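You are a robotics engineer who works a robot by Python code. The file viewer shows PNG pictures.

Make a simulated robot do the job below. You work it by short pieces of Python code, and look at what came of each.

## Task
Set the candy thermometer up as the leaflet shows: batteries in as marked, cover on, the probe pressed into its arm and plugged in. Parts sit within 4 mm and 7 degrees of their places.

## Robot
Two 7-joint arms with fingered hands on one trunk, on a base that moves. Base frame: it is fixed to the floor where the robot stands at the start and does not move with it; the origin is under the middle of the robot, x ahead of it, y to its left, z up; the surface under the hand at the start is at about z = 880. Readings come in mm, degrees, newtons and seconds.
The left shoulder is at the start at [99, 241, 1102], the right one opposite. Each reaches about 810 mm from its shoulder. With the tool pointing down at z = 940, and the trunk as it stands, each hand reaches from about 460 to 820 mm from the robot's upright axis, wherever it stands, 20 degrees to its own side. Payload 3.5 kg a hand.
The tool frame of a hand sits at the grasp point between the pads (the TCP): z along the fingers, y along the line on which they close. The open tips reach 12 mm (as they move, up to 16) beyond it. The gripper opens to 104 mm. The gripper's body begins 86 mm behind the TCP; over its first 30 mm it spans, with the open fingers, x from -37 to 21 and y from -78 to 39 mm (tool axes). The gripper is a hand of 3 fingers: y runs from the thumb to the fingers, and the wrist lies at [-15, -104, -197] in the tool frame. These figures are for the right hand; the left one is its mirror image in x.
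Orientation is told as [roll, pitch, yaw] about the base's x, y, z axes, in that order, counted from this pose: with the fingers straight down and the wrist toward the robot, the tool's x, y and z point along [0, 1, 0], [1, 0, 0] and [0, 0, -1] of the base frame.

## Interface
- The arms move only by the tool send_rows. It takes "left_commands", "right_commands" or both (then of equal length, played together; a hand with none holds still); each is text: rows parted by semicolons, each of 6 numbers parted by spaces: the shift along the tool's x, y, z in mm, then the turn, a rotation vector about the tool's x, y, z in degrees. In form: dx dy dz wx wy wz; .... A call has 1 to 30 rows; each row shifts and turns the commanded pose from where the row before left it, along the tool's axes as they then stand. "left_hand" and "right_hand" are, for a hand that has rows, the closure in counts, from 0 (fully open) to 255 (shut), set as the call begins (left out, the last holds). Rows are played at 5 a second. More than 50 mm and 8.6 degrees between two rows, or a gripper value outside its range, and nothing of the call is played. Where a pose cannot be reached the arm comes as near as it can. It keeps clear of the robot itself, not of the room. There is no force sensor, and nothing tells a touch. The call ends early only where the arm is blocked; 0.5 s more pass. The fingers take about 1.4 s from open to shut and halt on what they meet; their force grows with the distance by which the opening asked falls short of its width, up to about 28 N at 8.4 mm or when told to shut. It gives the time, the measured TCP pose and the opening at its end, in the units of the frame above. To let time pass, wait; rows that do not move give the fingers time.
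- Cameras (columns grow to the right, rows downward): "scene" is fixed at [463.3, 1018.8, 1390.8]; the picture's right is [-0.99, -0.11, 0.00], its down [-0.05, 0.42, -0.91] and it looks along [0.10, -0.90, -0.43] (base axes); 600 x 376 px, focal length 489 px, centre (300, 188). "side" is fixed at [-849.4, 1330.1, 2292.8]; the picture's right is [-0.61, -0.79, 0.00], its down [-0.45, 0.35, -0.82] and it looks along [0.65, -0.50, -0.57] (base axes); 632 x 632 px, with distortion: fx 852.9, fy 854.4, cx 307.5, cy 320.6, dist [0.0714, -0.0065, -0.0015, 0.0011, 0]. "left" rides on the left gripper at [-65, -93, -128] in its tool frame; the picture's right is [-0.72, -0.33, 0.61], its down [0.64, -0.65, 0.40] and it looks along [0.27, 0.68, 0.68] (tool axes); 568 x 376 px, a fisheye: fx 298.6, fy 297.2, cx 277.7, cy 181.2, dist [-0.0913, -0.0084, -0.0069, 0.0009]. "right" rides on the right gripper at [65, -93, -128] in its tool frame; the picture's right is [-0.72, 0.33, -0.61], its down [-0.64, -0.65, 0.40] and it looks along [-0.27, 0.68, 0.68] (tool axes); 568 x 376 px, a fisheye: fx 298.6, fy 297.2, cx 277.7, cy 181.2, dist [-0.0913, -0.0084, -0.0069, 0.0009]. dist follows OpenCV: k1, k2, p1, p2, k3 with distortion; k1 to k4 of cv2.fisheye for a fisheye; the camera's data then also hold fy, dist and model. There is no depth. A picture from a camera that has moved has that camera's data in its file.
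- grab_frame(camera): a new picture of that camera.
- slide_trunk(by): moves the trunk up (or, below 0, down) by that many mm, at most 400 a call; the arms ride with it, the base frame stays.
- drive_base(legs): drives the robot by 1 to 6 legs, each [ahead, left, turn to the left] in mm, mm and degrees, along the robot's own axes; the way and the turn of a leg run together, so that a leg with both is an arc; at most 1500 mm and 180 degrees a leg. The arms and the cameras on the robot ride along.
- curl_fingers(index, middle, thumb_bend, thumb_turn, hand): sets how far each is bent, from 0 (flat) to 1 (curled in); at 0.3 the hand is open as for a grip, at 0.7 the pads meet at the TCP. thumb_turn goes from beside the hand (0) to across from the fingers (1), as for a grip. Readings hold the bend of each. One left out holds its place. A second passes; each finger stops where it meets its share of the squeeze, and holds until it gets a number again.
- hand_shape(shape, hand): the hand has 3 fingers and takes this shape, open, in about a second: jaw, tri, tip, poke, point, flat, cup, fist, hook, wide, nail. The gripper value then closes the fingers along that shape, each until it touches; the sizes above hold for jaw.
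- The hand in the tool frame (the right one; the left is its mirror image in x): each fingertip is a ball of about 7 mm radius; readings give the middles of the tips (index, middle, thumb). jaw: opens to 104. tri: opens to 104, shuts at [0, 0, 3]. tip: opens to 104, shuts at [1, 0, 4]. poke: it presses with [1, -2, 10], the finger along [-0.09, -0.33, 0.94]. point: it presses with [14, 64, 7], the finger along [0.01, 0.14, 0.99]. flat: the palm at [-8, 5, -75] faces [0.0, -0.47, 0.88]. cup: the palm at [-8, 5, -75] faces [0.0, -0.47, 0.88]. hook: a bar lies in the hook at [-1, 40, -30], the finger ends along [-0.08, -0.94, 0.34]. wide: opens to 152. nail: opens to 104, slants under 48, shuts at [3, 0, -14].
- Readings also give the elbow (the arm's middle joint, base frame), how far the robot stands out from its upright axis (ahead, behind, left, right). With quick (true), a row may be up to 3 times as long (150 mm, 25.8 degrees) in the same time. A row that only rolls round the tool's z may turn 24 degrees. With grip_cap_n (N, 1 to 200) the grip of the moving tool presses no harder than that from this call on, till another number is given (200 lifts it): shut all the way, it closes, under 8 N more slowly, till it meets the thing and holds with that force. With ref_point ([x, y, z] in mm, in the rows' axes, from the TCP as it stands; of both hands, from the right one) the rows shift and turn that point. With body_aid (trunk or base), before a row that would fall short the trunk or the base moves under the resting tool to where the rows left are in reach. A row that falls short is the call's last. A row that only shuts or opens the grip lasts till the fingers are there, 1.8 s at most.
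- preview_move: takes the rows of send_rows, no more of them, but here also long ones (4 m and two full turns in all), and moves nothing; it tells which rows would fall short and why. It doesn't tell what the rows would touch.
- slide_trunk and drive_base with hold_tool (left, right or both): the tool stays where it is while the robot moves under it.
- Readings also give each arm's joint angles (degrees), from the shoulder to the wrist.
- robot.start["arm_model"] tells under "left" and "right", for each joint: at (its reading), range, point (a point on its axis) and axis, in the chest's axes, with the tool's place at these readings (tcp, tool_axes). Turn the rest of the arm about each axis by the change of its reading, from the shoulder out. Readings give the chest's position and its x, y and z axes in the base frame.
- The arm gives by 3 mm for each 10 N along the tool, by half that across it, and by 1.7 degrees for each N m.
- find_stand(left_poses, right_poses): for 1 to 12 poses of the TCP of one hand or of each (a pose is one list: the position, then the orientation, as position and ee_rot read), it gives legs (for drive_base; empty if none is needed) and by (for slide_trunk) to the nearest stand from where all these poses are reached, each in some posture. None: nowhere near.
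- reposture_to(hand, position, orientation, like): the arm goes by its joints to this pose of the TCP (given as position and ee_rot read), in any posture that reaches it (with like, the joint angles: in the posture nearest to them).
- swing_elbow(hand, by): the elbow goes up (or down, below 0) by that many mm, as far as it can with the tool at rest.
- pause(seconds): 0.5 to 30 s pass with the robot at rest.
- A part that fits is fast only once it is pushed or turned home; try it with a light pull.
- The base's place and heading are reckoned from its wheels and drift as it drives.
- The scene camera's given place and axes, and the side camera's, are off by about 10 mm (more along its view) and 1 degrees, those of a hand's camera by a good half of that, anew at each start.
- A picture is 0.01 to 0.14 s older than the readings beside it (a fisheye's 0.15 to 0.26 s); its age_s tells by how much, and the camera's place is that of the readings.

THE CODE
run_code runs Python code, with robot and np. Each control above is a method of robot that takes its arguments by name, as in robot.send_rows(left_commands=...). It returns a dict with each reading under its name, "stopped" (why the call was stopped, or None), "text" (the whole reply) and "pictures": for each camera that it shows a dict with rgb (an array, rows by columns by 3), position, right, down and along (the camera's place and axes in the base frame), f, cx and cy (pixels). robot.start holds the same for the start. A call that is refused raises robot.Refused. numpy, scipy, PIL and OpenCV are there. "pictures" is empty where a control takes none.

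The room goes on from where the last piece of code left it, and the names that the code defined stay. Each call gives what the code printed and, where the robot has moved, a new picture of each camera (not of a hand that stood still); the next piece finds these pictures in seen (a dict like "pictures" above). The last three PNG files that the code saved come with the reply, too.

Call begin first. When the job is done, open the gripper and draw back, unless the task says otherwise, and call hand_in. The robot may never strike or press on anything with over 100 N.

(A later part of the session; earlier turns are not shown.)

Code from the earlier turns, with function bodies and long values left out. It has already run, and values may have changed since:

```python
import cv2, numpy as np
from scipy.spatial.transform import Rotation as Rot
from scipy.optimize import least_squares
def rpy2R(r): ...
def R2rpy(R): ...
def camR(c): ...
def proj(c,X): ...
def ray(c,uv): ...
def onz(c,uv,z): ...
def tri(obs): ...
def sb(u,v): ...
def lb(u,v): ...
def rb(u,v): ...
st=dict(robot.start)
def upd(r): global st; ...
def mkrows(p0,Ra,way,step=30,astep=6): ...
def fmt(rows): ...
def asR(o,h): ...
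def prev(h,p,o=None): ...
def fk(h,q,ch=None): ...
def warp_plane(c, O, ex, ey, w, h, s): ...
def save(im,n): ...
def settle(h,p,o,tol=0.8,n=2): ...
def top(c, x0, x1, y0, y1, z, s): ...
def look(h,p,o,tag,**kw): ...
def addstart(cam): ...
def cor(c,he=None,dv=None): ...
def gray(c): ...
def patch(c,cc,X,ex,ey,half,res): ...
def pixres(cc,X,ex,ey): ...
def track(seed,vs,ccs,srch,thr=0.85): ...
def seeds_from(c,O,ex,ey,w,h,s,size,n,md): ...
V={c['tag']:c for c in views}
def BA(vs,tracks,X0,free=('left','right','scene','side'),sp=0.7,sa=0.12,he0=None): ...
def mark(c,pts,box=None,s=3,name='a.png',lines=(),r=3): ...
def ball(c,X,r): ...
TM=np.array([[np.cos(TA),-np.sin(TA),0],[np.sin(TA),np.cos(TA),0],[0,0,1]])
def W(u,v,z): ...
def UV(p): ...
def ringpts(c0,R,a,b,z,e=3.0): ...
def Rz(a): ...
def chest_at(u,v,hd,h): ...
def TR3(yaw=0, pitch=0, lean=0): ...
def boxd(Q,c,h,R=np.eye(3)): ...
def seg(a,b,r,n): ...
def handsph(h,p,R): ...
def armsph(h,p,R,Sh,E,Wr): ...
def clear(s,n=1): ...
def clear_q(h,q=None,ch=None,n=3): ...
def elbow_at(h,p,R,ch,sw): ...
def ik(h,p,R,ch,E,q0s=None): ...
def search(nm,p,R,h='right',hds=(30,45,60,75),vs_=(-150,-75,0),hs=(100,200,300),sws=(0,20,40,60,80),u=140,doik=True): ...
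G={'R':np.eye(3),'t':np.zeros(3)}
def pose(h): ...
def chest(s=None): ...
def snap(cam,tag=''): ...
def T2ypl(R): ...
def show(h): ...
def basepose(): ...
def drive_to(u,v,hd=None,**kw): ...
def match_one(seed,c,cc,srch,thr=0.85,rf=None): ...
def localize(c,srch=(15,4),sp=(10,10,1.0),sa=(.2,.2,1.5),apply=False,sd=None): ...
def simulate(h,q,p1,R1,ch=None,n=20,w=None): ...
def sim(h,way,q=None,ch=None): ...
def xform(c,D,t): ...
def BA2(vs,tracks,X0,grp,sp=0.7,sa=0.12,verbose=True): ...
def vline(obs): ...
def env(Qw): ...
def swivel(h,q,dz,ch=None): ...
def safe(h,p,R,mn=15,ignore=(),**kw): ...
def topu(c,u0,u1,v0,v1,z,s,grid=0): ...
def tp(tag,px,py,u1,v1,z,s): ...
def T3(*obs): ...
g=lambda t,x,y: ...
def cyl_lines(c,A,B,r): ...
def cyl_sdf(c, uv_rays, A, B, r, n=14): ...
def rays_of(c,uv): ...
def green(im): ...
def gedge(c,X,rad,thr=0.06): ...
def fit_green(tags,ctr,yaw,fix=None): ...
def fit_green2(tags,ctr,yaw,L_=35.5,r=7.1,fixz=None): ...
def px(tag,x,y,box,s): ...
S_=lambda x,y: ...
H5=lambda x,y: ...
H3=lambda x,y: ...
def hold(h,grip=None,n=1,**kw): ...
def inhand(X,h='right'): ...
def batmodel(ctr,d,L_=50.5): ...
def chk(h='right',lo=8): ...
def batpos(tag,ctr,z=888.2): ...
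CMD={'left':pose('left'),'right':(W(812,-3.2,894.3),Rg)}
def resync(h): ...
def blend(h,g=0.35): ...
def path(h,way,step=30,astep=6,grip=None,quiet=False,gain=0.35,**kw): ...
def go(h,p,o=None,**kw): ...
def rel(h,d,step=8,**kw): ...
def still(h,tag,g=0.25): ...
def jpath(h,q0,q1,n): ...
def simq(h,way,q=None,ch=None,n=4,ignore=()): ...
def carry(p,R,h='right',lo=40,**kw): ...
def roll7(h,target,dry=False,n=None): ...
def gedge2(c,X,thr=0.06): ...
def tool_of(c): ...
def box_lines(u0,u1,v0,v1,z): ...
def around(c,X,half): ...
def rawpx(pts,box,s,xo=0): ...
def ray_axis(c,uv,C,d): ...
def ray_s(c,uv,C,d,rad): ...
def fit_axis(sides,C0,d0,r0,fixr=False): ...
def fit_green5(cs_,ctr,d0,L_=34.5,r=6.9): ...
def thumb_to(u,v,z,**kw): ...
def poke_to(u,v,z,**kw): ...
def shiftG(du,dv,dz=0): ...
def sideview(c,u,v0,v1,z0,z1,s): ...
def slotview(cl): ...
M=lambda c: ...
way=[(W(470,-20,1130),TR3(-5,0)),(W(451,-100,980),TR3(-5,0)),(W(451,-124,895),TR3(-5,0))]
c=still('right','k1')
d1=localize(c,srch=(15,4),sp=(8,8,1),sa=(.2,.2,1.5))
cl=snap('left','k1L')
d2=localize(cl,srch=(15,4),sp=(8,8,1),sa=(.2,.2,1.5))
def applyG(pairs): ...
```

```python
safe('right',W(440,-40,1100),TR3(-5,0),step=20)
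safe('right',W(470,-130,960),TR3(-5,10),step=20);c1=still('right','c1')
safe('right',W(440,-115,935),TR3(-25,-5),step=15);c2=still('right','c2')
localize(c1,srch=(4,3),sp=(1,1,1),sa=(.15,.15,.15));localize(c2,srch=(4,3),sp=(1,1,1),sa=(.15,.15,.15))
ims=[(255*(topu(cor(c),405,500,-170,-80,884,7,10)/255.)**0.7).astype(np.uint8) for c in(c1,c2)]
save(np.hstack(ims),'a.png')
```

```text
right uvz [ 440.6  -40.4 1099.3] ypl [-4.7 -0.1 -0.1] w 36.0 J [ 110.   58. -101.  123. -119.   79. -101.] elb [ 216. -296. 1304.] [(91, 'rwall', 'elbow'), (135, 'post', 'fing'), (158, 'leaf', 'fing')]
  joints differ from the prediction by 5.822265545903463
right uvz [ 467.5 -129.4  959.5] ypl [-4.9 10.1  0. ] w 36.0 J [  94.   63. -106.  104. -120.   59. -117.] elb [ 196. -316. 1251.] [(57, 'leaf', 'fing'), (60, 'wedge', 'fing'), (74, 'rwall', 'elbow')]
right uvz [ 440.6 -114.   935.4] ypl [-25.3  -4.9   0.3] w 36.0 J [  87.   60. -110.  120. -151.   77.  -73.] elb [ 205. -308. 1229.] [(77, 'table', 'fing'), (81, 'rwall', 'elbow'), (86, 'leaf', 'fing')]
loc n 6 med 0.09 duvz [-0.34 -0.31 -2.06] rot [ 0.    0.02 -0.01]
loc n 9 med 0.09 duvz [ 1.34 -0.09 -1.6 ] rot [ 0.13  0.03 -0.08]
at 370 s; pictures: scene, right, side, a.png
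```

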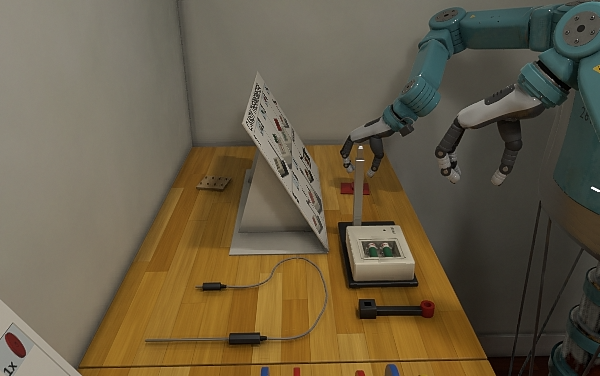

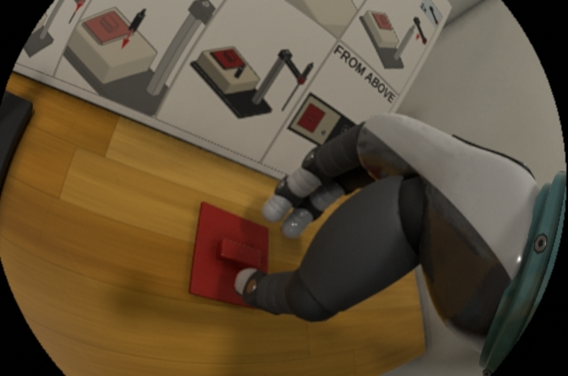

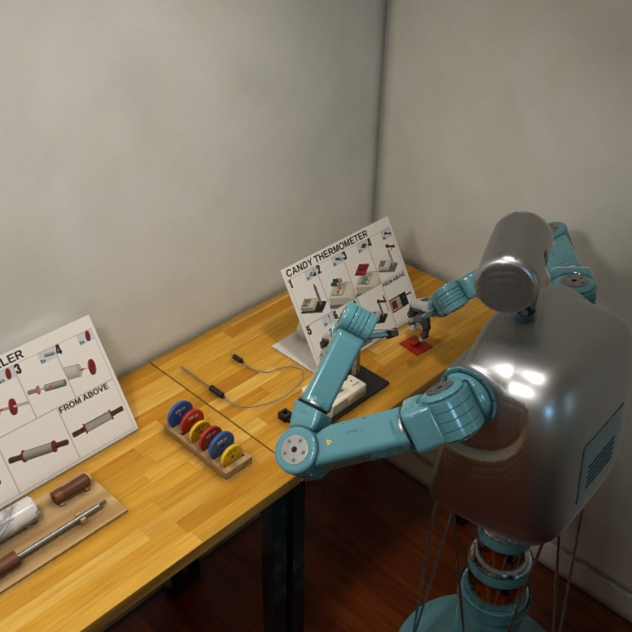

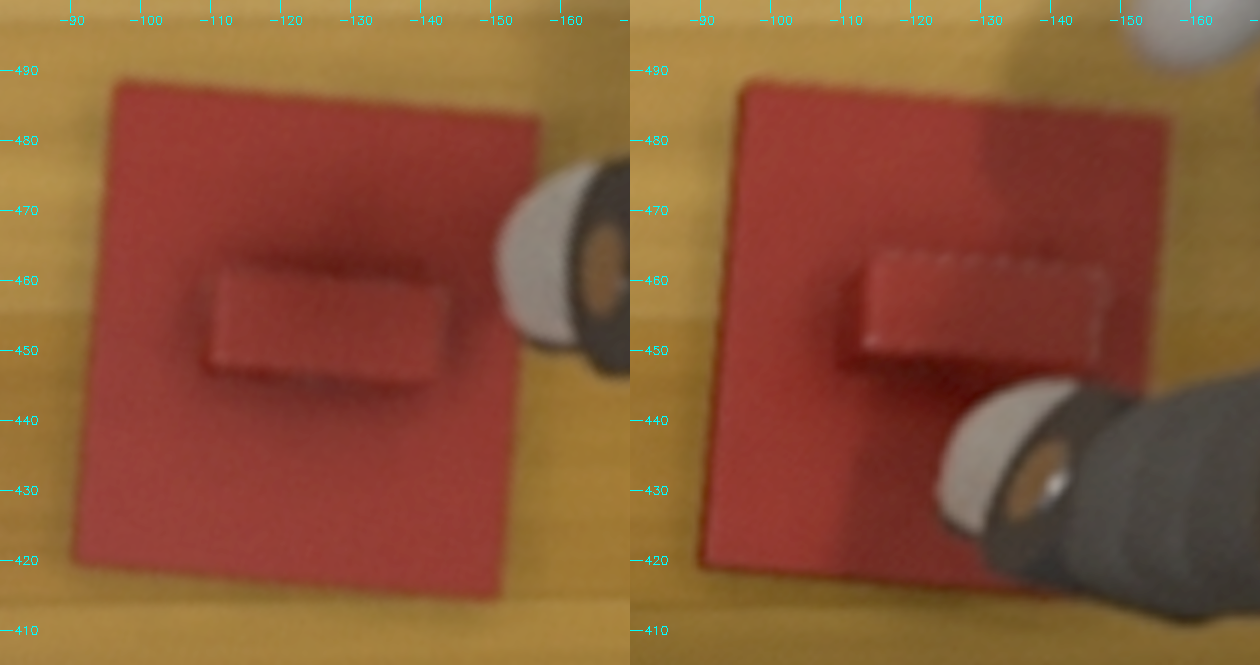

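```python
Rg=TR3(-5,1.5);pg=W(451.0,-123.6,891)-Rg@np.array([-2,0,3.6])
safe('right',pg+[0,0,25],Rg,step=10,grip=195,ignore=('table',))
safe('right',pg+[0,0,5],Rg,step=6,ignore=('table',));still('right','c3');localize(V['c3'],srch=(4,3),sp=(1,1,1),sa=(.15,.15,.15))
for dz in(2.5,1,-0.5):
    go('right',pg+[0,0,dz],Rg,step=3,gain=0,quiet=True);print(dz,UV(pose('right')[0]-CMD['right'][0]),st['right_fingertips'])
c=still('right','c4',0);cs=snap('scene','c4S')
save((255*(np.hstack([mark(cor(c),[],(200,170,340,310),4.5,None),mark(cor(cs),[],(335,160,380,205),14,None)])/255.)**0.7).astype(np.uint8),'a.png')
```

```text
right uvz [ 451.3 -121.8  919.6] ypl [-4.8  1.6  0. ] w 22.7 J [  89.   65. -112.  113. -142.   54.  -99.] elb [ 187. -322. 1236.] [(60, 'leaf', 'fing'), (63, 'wedge', 'fing'), (64, 'table', 'fing')]
right uvz [ 451.7 -121.8  899.5] ypl [-5.1  1.5  0. ] w 23.1 J [  86.   63. -112.  110. -145.   53.  -97.] elb [ 195. -317. 1226.] [(43, 'table', 'fing'), (49, 'leaf', 'fing'), (52, 'wedge', 'fing')]
loc n 4 med 0.14 duvz [ 0.88  0.58 -0.33] rot [ 0.04  0.04 -0.01]
2.5 [ 1.2 -0.4 -0.7] [[6.3, 19.3, 4.4], [-11.7, 19.7, 4.4], [-0.2, -20.2, 2.7]]
1 [ 1.2 -0.3  0.6] [[6.3, 19.3, 4.4], [-11.7, 19.7, 4.4], [-0.2, -20.2, 2.7]]
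-0.5 [ 1.7 -0.3  1.9] [[6.3, 19.3, 4.4], [-11.7, 19.7, 4.4], [-0.2, -20.2, 2.7]]
at 374 s; pictures: scene, right, side, a.png
```

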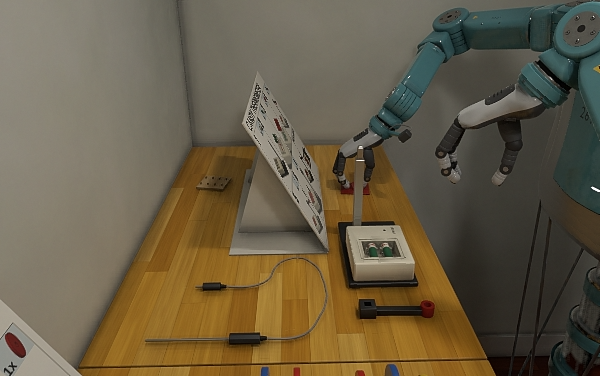

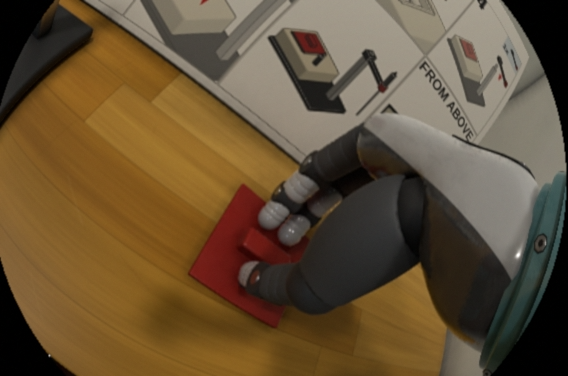

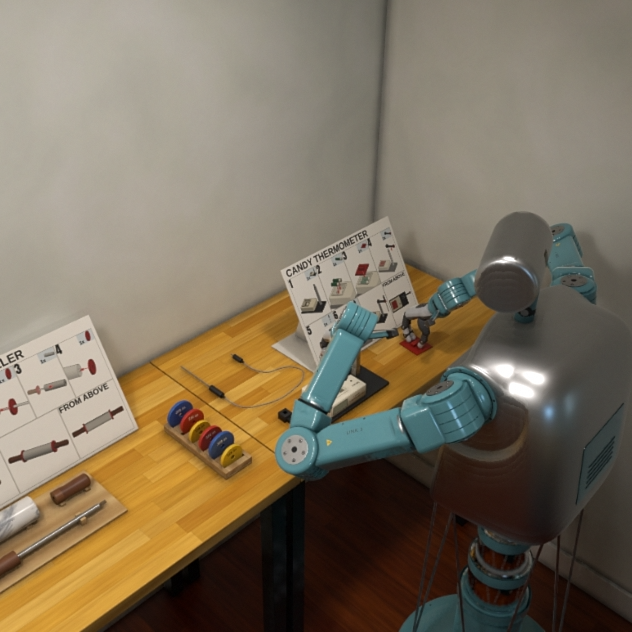

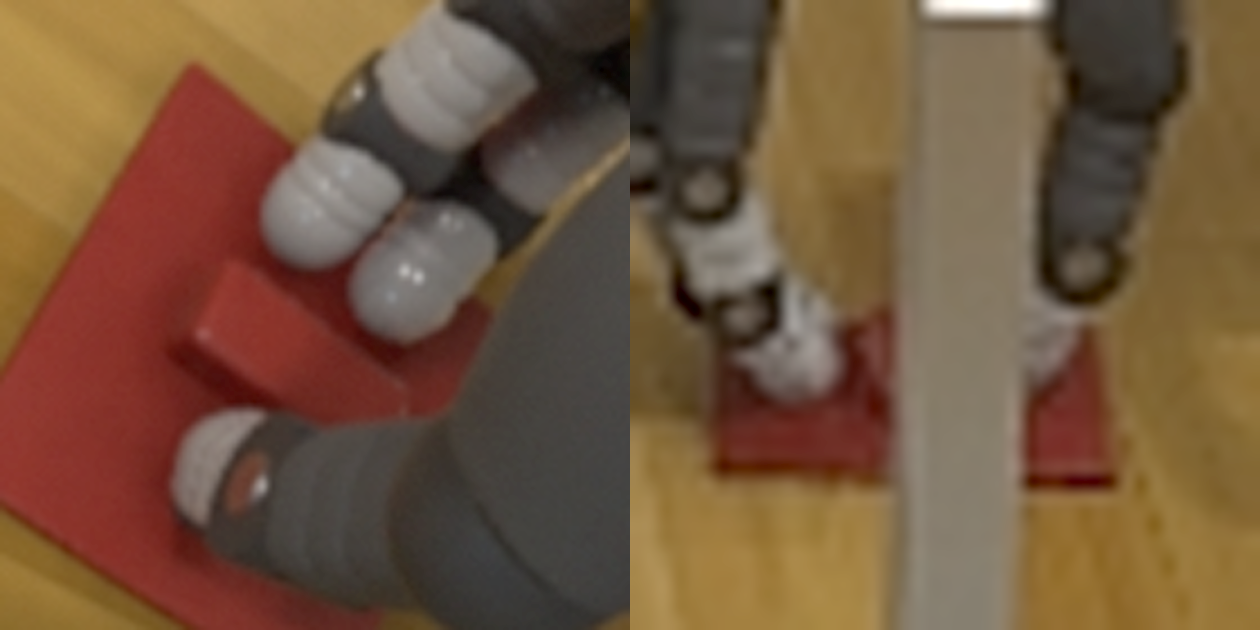

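```python
p0=CMD['right'][0].copy();Rg=TR3(-5,-3)
go('right',p0+[0,0,5],Rg,step=3,gain=0,quiet=True)
go('right',p0+TM@[-0.8,0,0.3],Rg,step=2,gain=0);print(UV(pose('right')[0]-CMD['right'][0]),st['right_fingertips'])
hold('right',255,grip_cap_n=10);hold('right',n=2)
still('right','c5',0)
rel('right',[0,0,8],step=2,gain=0);print(st['right_fingertips']);still('right','c6')
p,R=CMD['right']
path('right',[(p+TM@np.array(d,float),R) for d in([6,0,0],[-3,0,4],[0,8,0],[0,-4,4],[0,0,0])],step=20);print(st['right_fingertips'])
still('right','c7');cs=snap('scene','c7S')
save((255*(np.hstack([mark(cor(V[t]),[],(190,170,330,330),3,None) for t in('c5','c6','c7')])/255.)**0.7).astype(np.uint8),'a.png')
```

```text
right uvz [ 452.4 -121.4  896.9] ypl [-5.1 -2.8  0.1] w 24.7 J [  84.   64. -111.  113. -154.   53.  -92.] elb [ 186. -322. 1222.] [(41, 'table', 'fing'), (54, 'leaf', 'fing'), (57, 'wedge', 'fing')]
[1.9 0.2 2.5] [[6.3, 19.3, 4.4], [-10.4, 19.8, 3.6], [-0.2, -20.2, 2.7]]
right w 10.3 [[6.2, 15.7, 4.2], [-11.2, 14.9, 4.3], [0.1, -12.0, 3.1]]
right w 10.3 [[4.7, 13.1, 3.8], [-11.7, 13.4, 3.8], [-0.1, -11.5, 2.6]]
right uvz [ 450.9 -120.7  901.7] ypl [-5.  -2.8 -0. ] w 10.0 J [  84.   65. -111.  113. -153.   54.  -92.] elb [ 181. -326. 1220.] [(45, 'table', 'fing'), (57, 'leaf', 'fing'), (60, 'wedge', 'fing')]
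[[4.7, 13.1, 3.8], [-11.7, 13.4, 3.8], [-0.1, -11.5, 2.6]]
right uvz [ 449.5 -120.8  902.1] ypl [-5.1 -2.8  0. ] w 10.0 J [  84.   64. -112.  113. -153.   54.  -91.] elb [ 181. -321. 1226.] [(44, 'table', 'fing'), (56, 'leaf', 'fing'), (59, 'wedge', 'fing')]
[[4.7, 13.1, 3.8], [-11.7, 13.4, 3.8], [-0.1, -11.5, 2.6]]
at 382 s; pictures: scene, right, side, a.png
```

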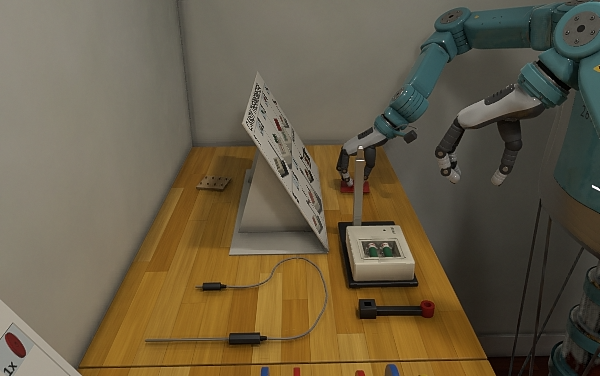

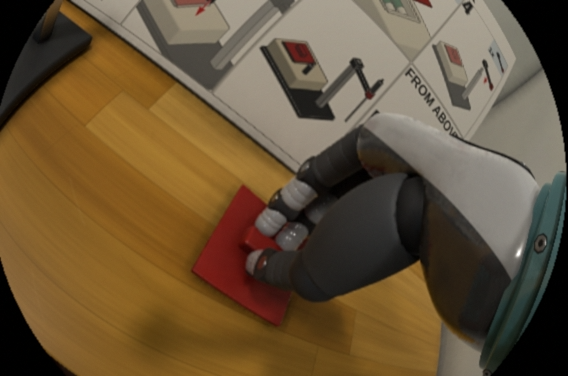

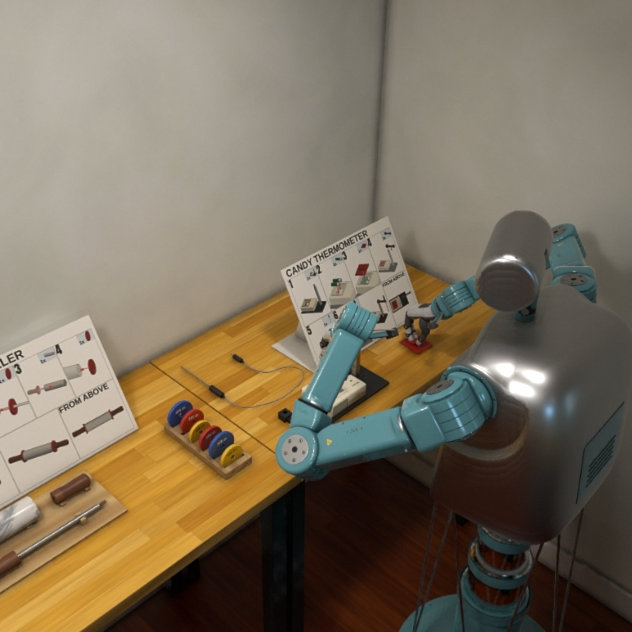

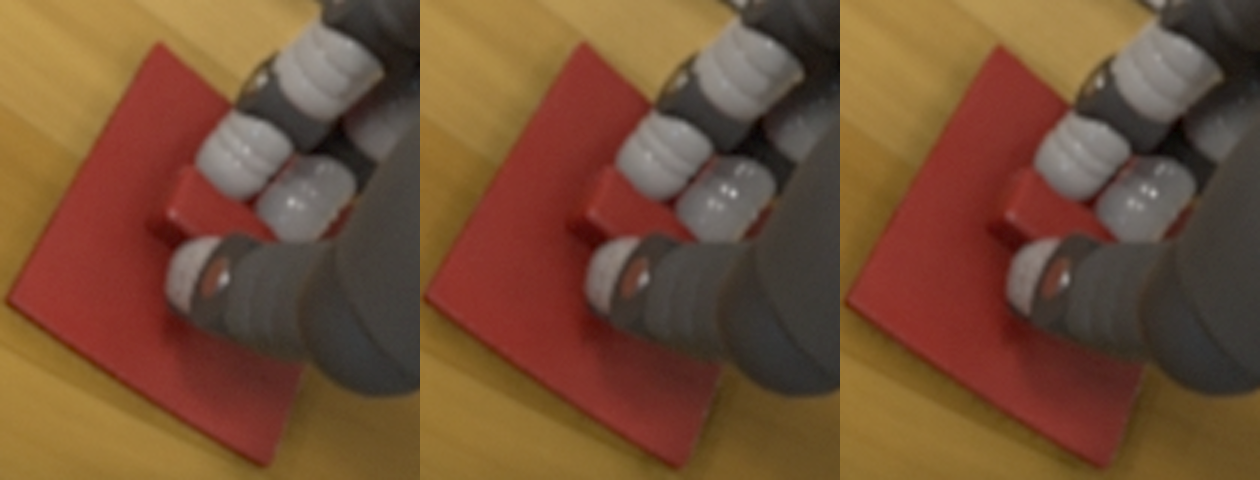

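```python
safe('left',W(400,420,1080),TR3(-45,0),step=25)
safe('left',W(440,420,990),TR3(-70,-10),step=20)
Rc_=TR3(0,-3)
sim('right',[(W(440,-100,975),Rc_),(W(380,-10,975),Rc_),(W(380,190,980),Rc_),(W(446,229,975),Rc_)])
for w in(W(440,-100,975),W(380,-10,975),W(380,190,980),W(446,231,970)):carry(w,Rc_,lo=7,step=12)
cr=still('right','c8');cl=snap('left','c8L');snap('scene','c8S')
localize(cr,srch=(4,3),sp=(1.5,1.5,1.5),sa=(.2,.2,.2));localize(cl,srch=(5,3),sp=(2,2,2),sa=(.3,.3,.3))
```

```text
left uvz [ 398.6  419.3 1078.3] ypl [-45.2   0.   -0.2] w 43.5 J [ 53.  48. -31. 110.  75. -85.  -6.] elb [ 125.  633. 1139.] [(211, 'body', 'fing'), (223, 'table', 'fing'), (278, 'post', 'fing')]
left uvz [440.4 420.8 988.2] ypl [-70.1 -10.1   0.1] w 43.5 J [ 48.  39. -30.  83.  89. -79. -54.] elb [ 138.  597. 1101.] [(128, 'table', 'fing'), (148, 'body', 'fing'), (252, 'leaf', 'fing')]
 sim [ 440. -100.  975.] [  94.   69. -109.  123. -142.   59. -102.] err 0 elb [ 171. -333. 1250.] min (49, 'table', 'fing') end [(56, 'rwall', 'elbow'), (101, 'leaf', 'fing')]
 sim [380. -10. 975.] [  91.   56. -108.  135. -148.   78.  -84.] err 0 elb [ 223. -292. 1239.] min (57, 'rwall', 'elbow') end [(97, 'post', 'fing'), (97, 'rwall', 'elbow')]
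 sim [380. 190. 980.] [  88.   15. -101.  114. -140.   93.  -73.] err 0 elb [ 312.  -97. 1218.] min (33, 'post', 'fing') end [(78, 'body', 'fing'), (78, 'post', 'fing')]
 sim [446. 229. 975.] [  88.    8.  -99.   93. -138.   84.  -82.] err 0 elb [ 313.  -61. 1218.] min (69, 'body', 'fing') end [(69, 'body', 'fing'), (91, 'post', 'palm')]
right uvz [ 440.9 -101.1  974.2] ypl [ 0.3 -3.1  0.1] w 8.5 J [  93.   69. -108.  122. -142.   59. -103.] elb [ 171. -333. 1250.] [(56, 'rwall', 'elbow'), (99, 'leaf', 'fing'), (103, 'wedge', 'fing')]
right uvz [380.9 -10.4 973.6] ypl [ 0.2 -3.1  0.1] w 9.7 J [  90.   56. -108.  135. -149.   77.  -84.] elb [ 222. -293. 1238.] [(96, 'rwall', 'elbow'), (98, 'post', 'fing'), (117, 'table', 'fing')]
right uvz [378.2 192.1 978.7] ypl [ 0.2 -2.8 -0. ] w 9.8 J [  88.   14. -101.  114. -140.   93.  -72.] elb [ 312.  -97. 1222.] [(75, 'body', 'fing'), (80, 'post', 'fing'), (122, 'table', 'fing')]
right uvz [445.9 230.  969.6] ypl [ 0.2 -2.8 -0.1] w 9.8 J [  87.    8. -100.   93. -138.   83.  -82.] elb [ 313.  -58. 1216.] [(63, 'body', 'fing'), (92, 'post', 'palm'), (107, 'leaf', 'fing')]
loc n 20 med 0.26 duvz [ 1.05 -0.55  0.27] rot [-0.    0.02 -0.16]
loc n 12 med 0.10 duvz [ 0.19 -1.23 -0.37] rot [-0.11 -0.02 -0.14]
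at 395 s; pictures: scene, right, left, side
```

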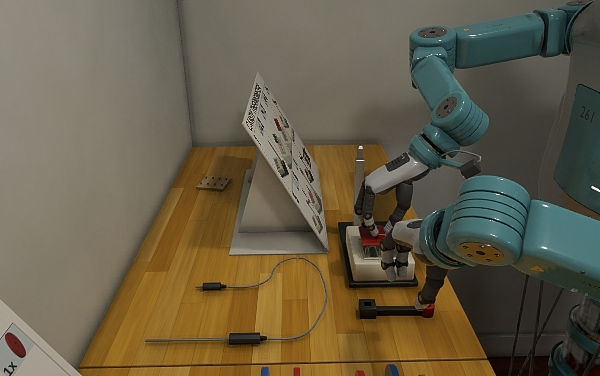

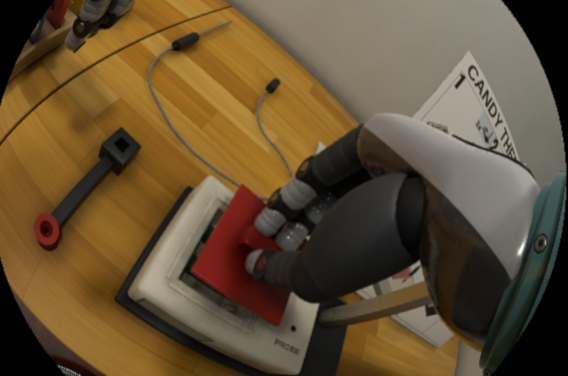

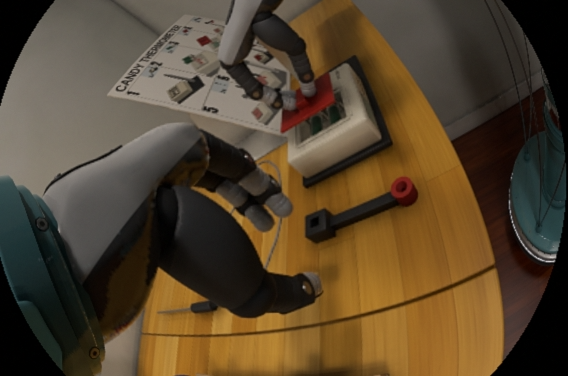

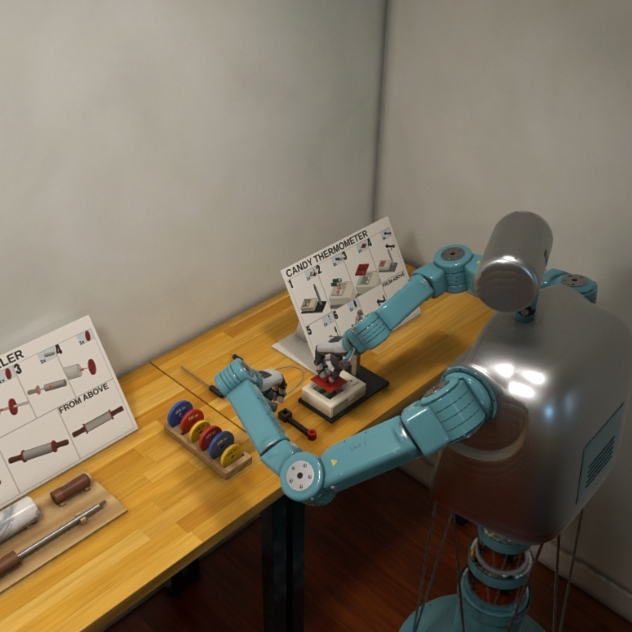

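```python
def redness(im):
    f=im.astype(np.float32)+6;return (f[...,0]-f[...,1])/(f[...,0]+f[...,1])
def red_edge(c,X,thr=0.36,rad=90):
    q=proj(c,X)[0];gi=cv2.resize(redness(cv2.GaussianBlur(c['rgb'],(0,0),0.5)),None,fx=4,fy=4,interpolation=cv2.INTER_CUBIC)
    cs_,_=cv2.findContours((gi>thr).astype(np.uint8),cv2.RETR_EXTERNAL,cv2.CHAIN_APPROX_NONE)
    cs_=[(x[:,0]+0.5)/4-0.5 for x in cs_ if len(x)>100];x=np.concatenate([x for x in cs_ if np.linalg.norm(x.mean(0)-q)<rad]);return x[::4]
def box_pts(C,R,h):
    return np.array([C+R@(np.array([a,b,c_])*h) for a in(-1,1) for b in(-1,1) for c_ in(-1,1)])
def box_wire(C,R,h):
    P_=box_pts(C,R,h);return [[P_[i],P_[j]] for i,j in((0,1),(2,3),(4,5),(6,7),(0,2),(1,3),(4,6),(5,7),(0,4),(1,5),(2,6),(3,7))]
def hull_dist(c,rays,P_):
    # signed angular distance (in mm at the object's range) of rays to the convex outline of P_
    D=P_-c['position'];m=D.mean(0);L_=np.linalg.norm(m);m/=L_;a=np.cross(m,[0.2,0.1,1]);a/=np.linalg.norm(a);b=np.cross(m,a)
    f=lambda Q:np.stack([Q@a/(Q@m),Q@b/(Q@m)],1)*L_
    from scipy.spatial import ConvexHull
    E=ConvexHull(f(D)).equations;return (f(rays)@E[:,:2].T+E[:,2]).max(1)
def fit_box(data,C0,Rb0,h,fs=0.4,prior=None):
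    def geo(x): return C0+x[:3],Rot.from_rotvec(x[3:6],degrees=True).as_matrix()@Rb0
    f=lambda x:np.r_[np.concatenate([hull_dist(c,r_,box_pts(*geo(x),h)) for c,r_ in data]),x/np.array(prior if prior is not None else [10]*3+[10]*3)]
    x=least_squares(f,np.zeros(6),loss='cauchy',f_scale=1.5).x;s=least_squares(f,x,loss='cauchy',f_scale=fs)
    C,Rb=geo(s.x);print('box',np.array2string(UV(C),precision=2),'rpy',np.array2string(Rot.from_matrix(TM.T@Rb).as_euler('xyz',degrees=True),precision=2),'inl',np.mean(np.abs(s.fun)<0.6).round(2));return C,Rb
hC=np.array([34.6,30.6,1.5])
def cover_fit(cs_,C0):
    data=[(cor(c),rays_of(cor(c),red_edge(cor(c),C0,rad=60))) for c in cs_];return fit_box(data,C0,TM,hC)
C,Rb=cover_fit([cr,cl],W(447,228,957));cover_fit([cr],W(447,228,957))
LIP=box_lines(410.8,481.7,197.2,260.4,932)
ims=[mark(cor(c),[],around(cor(c),C-[0,0,10],hf),640/2/hf,None,box_wire(C,Rb,hC)+LIP) for c,hf in((cr,90),(cl,50))]
save((255*(np.hstack(ims)/255.)**0.8).astype(np.uint8),'a.png')
save(np.hstack([topu(cor(V[t]),400,492,185,272,932,7,10) for t in('i8','body3')]),'b.png')
```

```text
box [448.73 225.42 954.36] rpy [ 1.99  0.29 -0.32] inl 0.45
box [450.12 224.64 952.62] rpy [-0.73 -2.22  0.01] inl 0.6
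at 395 s; pictures: a.png, b.png
```

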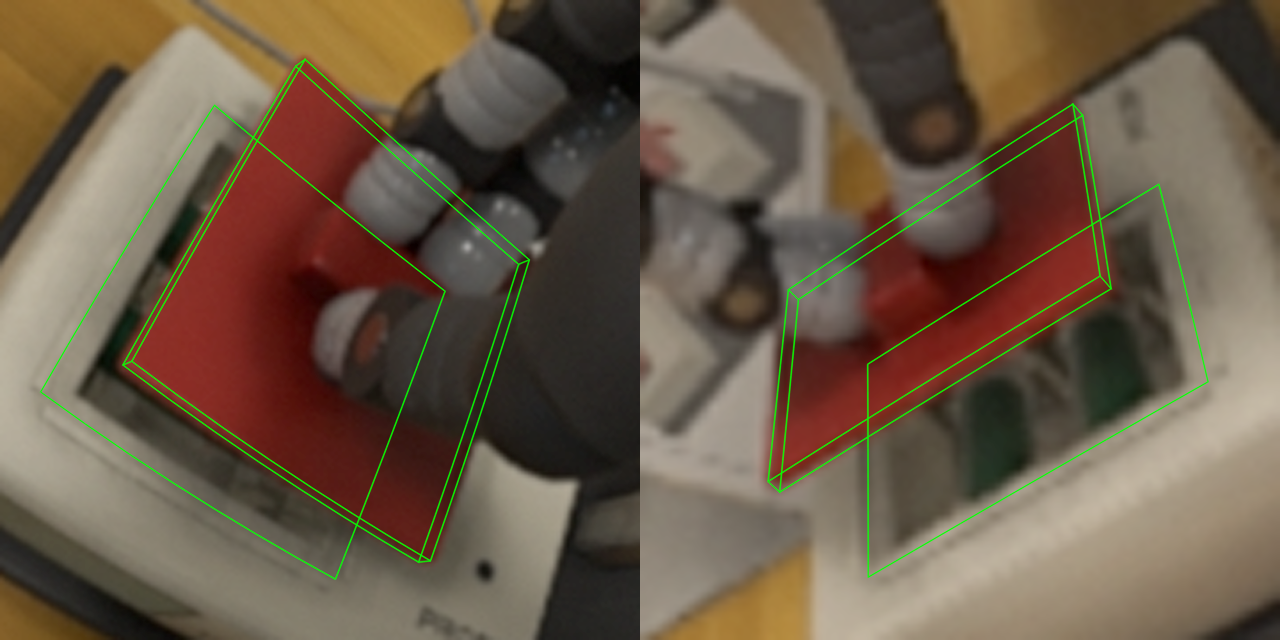

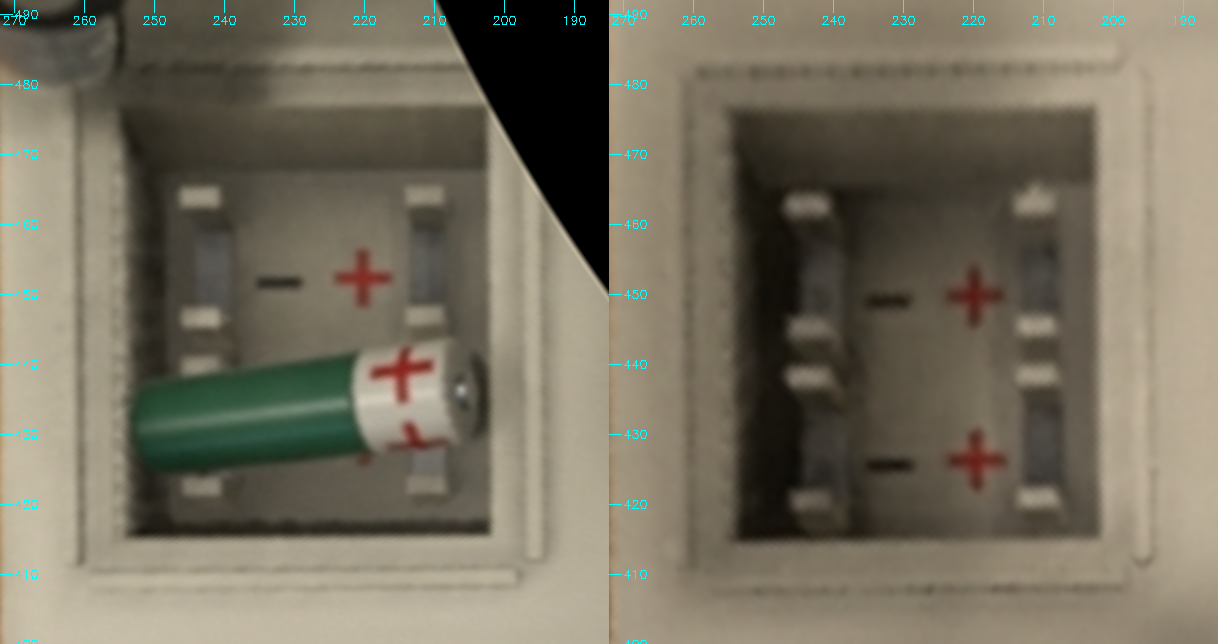

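```python
for h_ in([34.6,30.6,1.5],[35,31,1.5],[35.3,31.3,1.5]):
    hC=np.array(h_);cover_fit([cr,cl],W(447,228,957))
hC=np.array([35,31,1.5]);C,Rb=cover_fit([cr,cl],W(447,228,957))
tgt=W(446.3,228.8,938);d=tgt-C;print(UV(d))
go('right',CMD['right'][0]+d,TR3(0.5,-3),step=5,gain=0)
cr=still('right','c9',0);cl=snap('left','c9L')
localize(cr,srch=(4,3),sp=(1.5,1.5,1.5),sa=(.2,.2,.2));localize(cl,srch=(5,3),sp=(2,2,2),sa=(.3,.3,.3))
C,Rb=cover_fit([cr,cl],tgt);cover_fit([cr],tgt)
LIP=box_lines(410.8,481.8,197.0,260.6,932.3)
ims=[mark(cor(c),[],around(cor(c),C-[0,0,5],hf),640/2/hf,None,LIP) for c,hf in((cr,85),(cl,48))]
save((255*(np.hstack(ims)/255.)**0.8).astype(np.uint8),'a.png')
```

```text
box [448.73 225.42 954.36] rpy [ 1.99  0.29 -0.32] inl 0.45
box [448.94 224.96 953.59] rpy [ 3.05  1.07 -0.72] inl 0.43
box [449.05 224.65 953.14] rpy [ 3.68  1.46 -0.89] inl 0.42
box [448.94 224.96 953.59] rpy [ 3.05  1.07 -0.72] inl 0.43
[ -2.6   3.8 -15.6]
right uvz [443.4 233.7 954. ] ypl [ 0.5 -3.1 -0.1] w 9.8 J [  86.    6. -102.   92. -140.   82.  -81.] elb [ 311.  -56. 1210.] [(46, 'body', 'fing'), (96, 'post', 'palm'), (96, 'table', 'fing')]
loc n 20 med 0.10 duvz [ 1.96  0.72 -0.21] rot [ 0.08 -0.01  0.18]
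loc n 12 med 0.10 duvz [ 0.22 -1.18 -0.34] rot [-0.11 -0.02 -0.14]
box [446.73 228.65 936.34] rpy [ 3.33  2.21 -0.25] inl 0.45
box [448.73 227.63 933.95] rpy [ 0.24 -0.96  0.37] inl 0.61
at 397 s; pictures: scene, right, side, a.png
```

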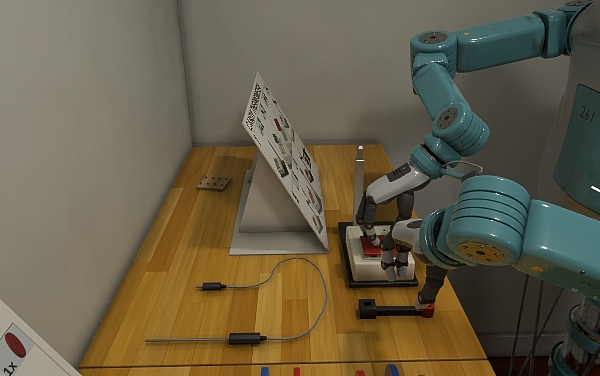

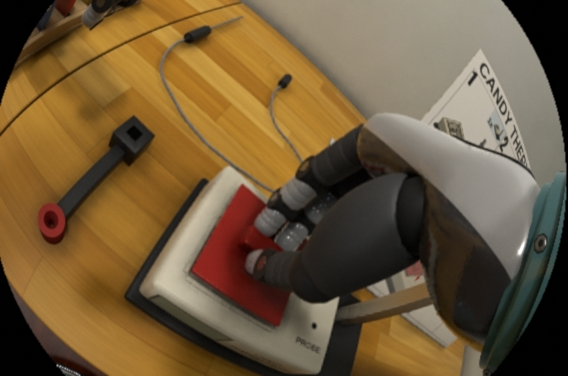

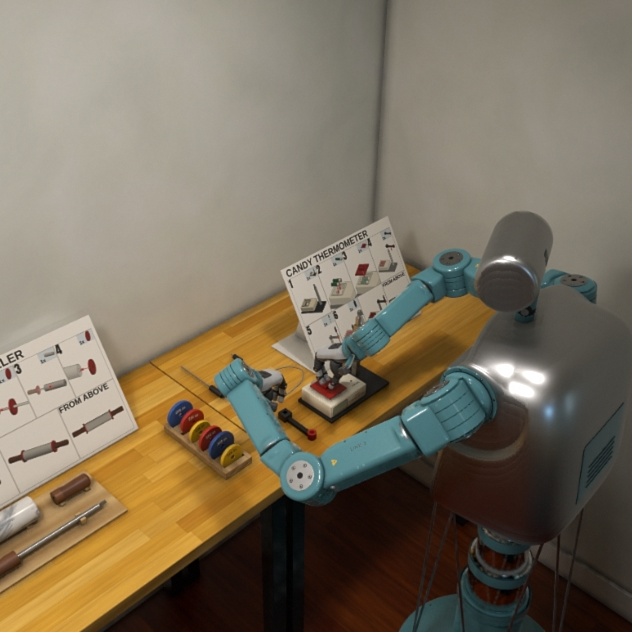

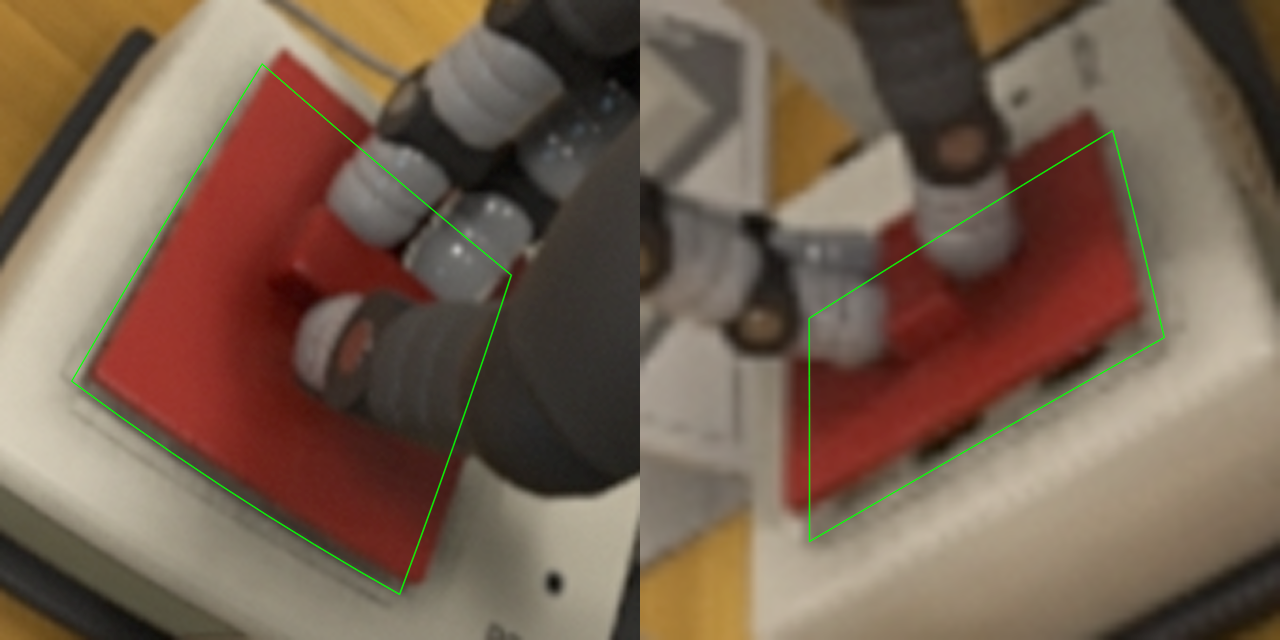

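```python
bR=around(cor(cr),C-[0,0,5],85);bL=around(cor(cl),C-[0,0,5],48)
pr=rawpx([(285,49),(94,371),(421,580)],bR,640/170);pl=rawpx([(787,501),(1140,297),(1089,112)],bL,640/96,640)
Xs=[]
for a,b in zip(pr,pl):
    X,e=tri([(cor(cr),a),(cor(cl),b)]);Xs.append(UV(X));print(UV(X),np.round(e,2))
print((Xs[0]+Xs[2])/2,np.linalg.norm(Xs[0]-Xs[1]),np.linalg.norm(Xs[2]-Xs[1]))
for h_ in([34,30,1.5],[34.3,30.3,1.5],[34.6,30.6,1.5]):
    hC=np.array(h_);cover_fit([cr,cl],tgt)
```

```text
[478.9 260.8 941.8] [0.2 0.1]
[409.8 260.7 941.3] [0.7 0.3]
[411.8 198.7 939.1] [0.3 0.2]
[445.3 229.7 940.4] 69.0490947108915 62.09456364432067
box [445.55 229.83 938.33] rpy [ 1.38 -0.11  0.44] inl 0.52
box [446.08 229.41 937.54] rpy [1.85 0.41 0.39] inl 0.53
box [446.4  229.07 936.96] rpy [2.53 1.32 0.09] inl 0.49
at 397 s; pictures: none, as the robot has not moved
```

```python
Rc_=TR3(0.5,-3,-1.3);p0,Ra=CMD['right'];Cc=p0+Ra@np.array([-4,0.5,15]);p1=Cc+TM@[0.8,-0.9,0]-Rc_@np.array([-4,0.5,15])
go('right',p1+[0,0,-3],Rc_,step=3,gain=0,quiet=True)
for dz in(-5,-6.5,-8,-9.5):
    go('right',p1+[0,0,dz],Rc_,step=2,gain=0,quiet=True);print(dz,UV(pose('right')[0]),UV(pose('right')[0]-CMD['right'][0]),st['right_fingertips'])
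cr=still('right','c10',0);cl=snap('left','c10L')
localize(cr,srch=(4,3),sp=(1.5,1.5,1.5),sa=(.2,.2,.2));localize(cl,srch=(5,3),sp=(2,2,2),sa=(.3,.3,.3))
hC=np.array([34.3,30.4,1.5]);C,Rb=cover_fit([cr,cl],W(446,229,933))
ims=[mark(cor(c),[],around(cor(c),C,hf),640/2/hf,None,LIP) for c,hf in((cr,85),(cl,48))]
save((255*(np.hstack(ims)/255.)**0.8).astype(np.uint8),'a.png')
```

```text
-5 [444.6 234.3 948.1] [ 0.4  0.7 -1.1] [[5.9, 12.0, 3.9], [-11.7, 13.4, 3.8], [-0.2, -11.9, 1.7]]
-6.5 [443.2 233.1 947.4] [-1.  -0.6 -0.3] [[5.9, 12.0, 3.9], [-11.7, 13.4, 3.8], [0.0, -11.4, 2.2]]
-8 [443.2 233.2 947.2] [-1.  -0.5  1. ] [[5.9, 12.0, 3.9], [-11.7, 13.4, 3.8], [0.0, -11.4, 2.2]]
-9.5 [443.  232.8 947.1] [-1.2 -0.9  2.4] [[6.4, 12.9, 4.2], [-11.7, 13.4, 3.8], [0.0, -11.4, 2.2]]
loc n 18 med 0.14 duvz [ 1.47  0.5  -0.12] rot [0.24 0.03 0.26]
loc n 12 med 0.09 duvz [ 0.28 -1.17 -0.44] rot [-0.11 -0.02 -0.14]
box [446.48 229.39 932.14] rpy [4.45 0.64 1.51] inl 0.52
at 400 s; pictures: scene, right, side, a.png
```

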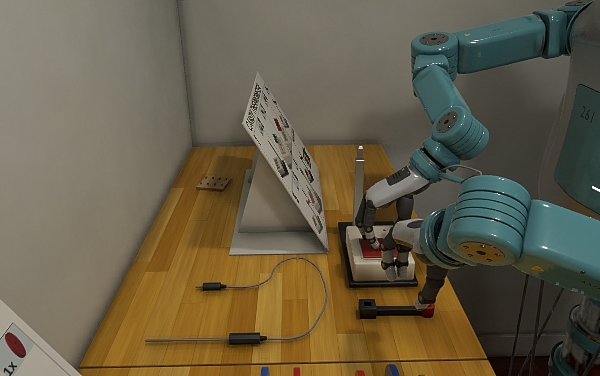

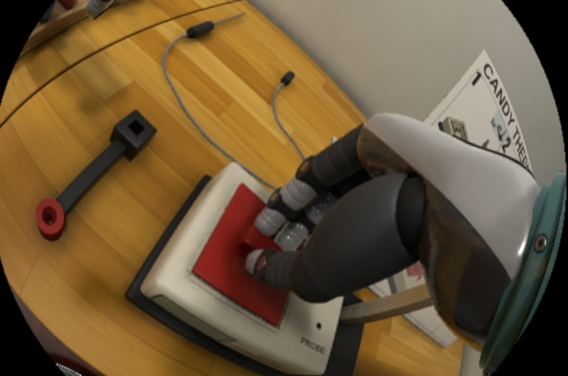

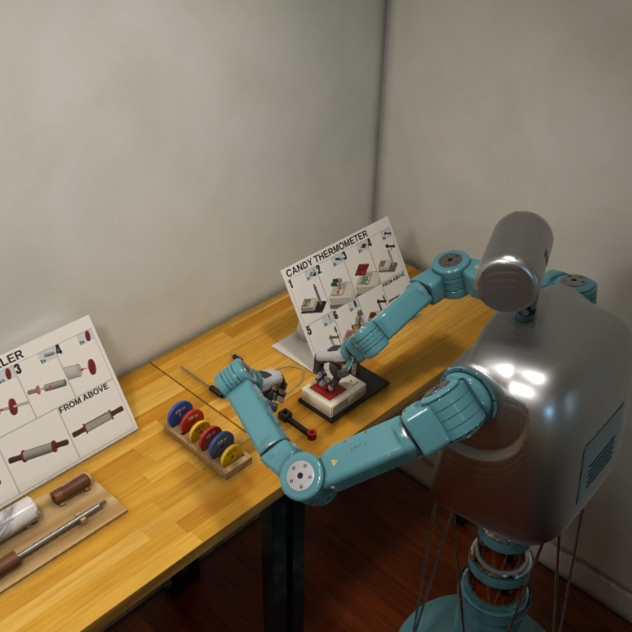

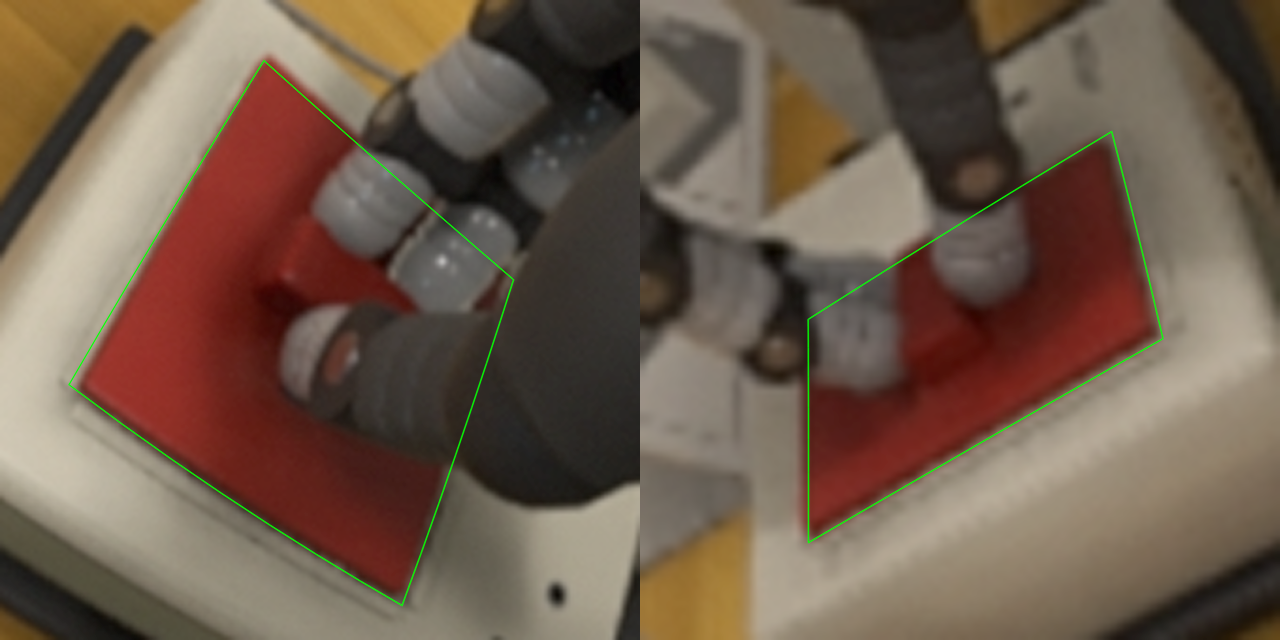

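```python
for dz in(-11.5,-13.5,-15):
    go('right',p1+[0,0,dz],Rc_,step=2,gain=0,quiet=True);print(dz,UV(pose('right')[0]),UV(pose('right')[0]-CMD['right'][0]),st['right_fingertips'],st['right_gripper_width'])
cr=still('right','c11',0);cl=snap('left','c11L');cl['dv']=V['c10L']['dv']
for dz in(-8,-6,-4.5):
    go('right',p1+[0,0,dz],Rc_,step=3,gain=0,quiet=True);print(dz,UV(pose('right')[0]),UV(pose('right')[0]-CMD['right'][0]),st['right_fingertips'],st['right_gripper_width'])
cr2=still('right','c12',0);cl2=snap('left','c12L');cl2['dv']=V['c10L']['dv']
ims=[mark(cor(c),[],around(cor(c),C,48),640/96,None,LIP) for c in(cl,cl2)]
save((255*(np.hstack(ims)/255.)**0.8).astype(np.uint8),'a.png')
```

```text
off by [-1.1 -0.7  4.3]
-11.5 [443.2 233.  947. ] [-1.1 -0.7  4.3] [[6.1, 12.6, 3.6], [-11.7, 13.4, 3.8], [-1.1, -10.8, 3.5]] 9.8
  off by [-1.2 -0.8  6.2]
-13.5 [443.  232.9 946.9] [-1.2 -0.8  6.2] [[5.6, 12.9, 4.5], [-11.7, 13.4, 3.8], [-1.1, -10.8, 3.5]] 9.8
  off by [0.2 0.5 8.9]
-15 [444.4 234.2 948.1] [0.2 0.5 8.9] [[5.6, 12.9, 4.5], [-11.7, 13.4, 3.8], [-1.1, -10.8, 3.5]] 10.3
-8 [444.4 233.8 948.2] [0.1 0.1 2. ] [[5.6, 12.9, 4.5], [-11.7, 13.4, 3.8], [0.1, -11.5, 2.8]] 10.5
-6 [444.3 233.7 948.3] [ 0.1 -0.   0.1] [[5.6, 12.9, 4.5], [-11.7, 13.4, 3.8], [0.1, -11.5, 2.8]] 10.4
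-4.5 [444.7 233.6 948.8] [ 0.5 -0.1 -0.9] [[5.6, 12.9, 4.5], [-11.7, 13.4, 3.8], [0.1, -11.5, 2.8]] 10.2
at 404 s; pictures: scene, side, a.png
```

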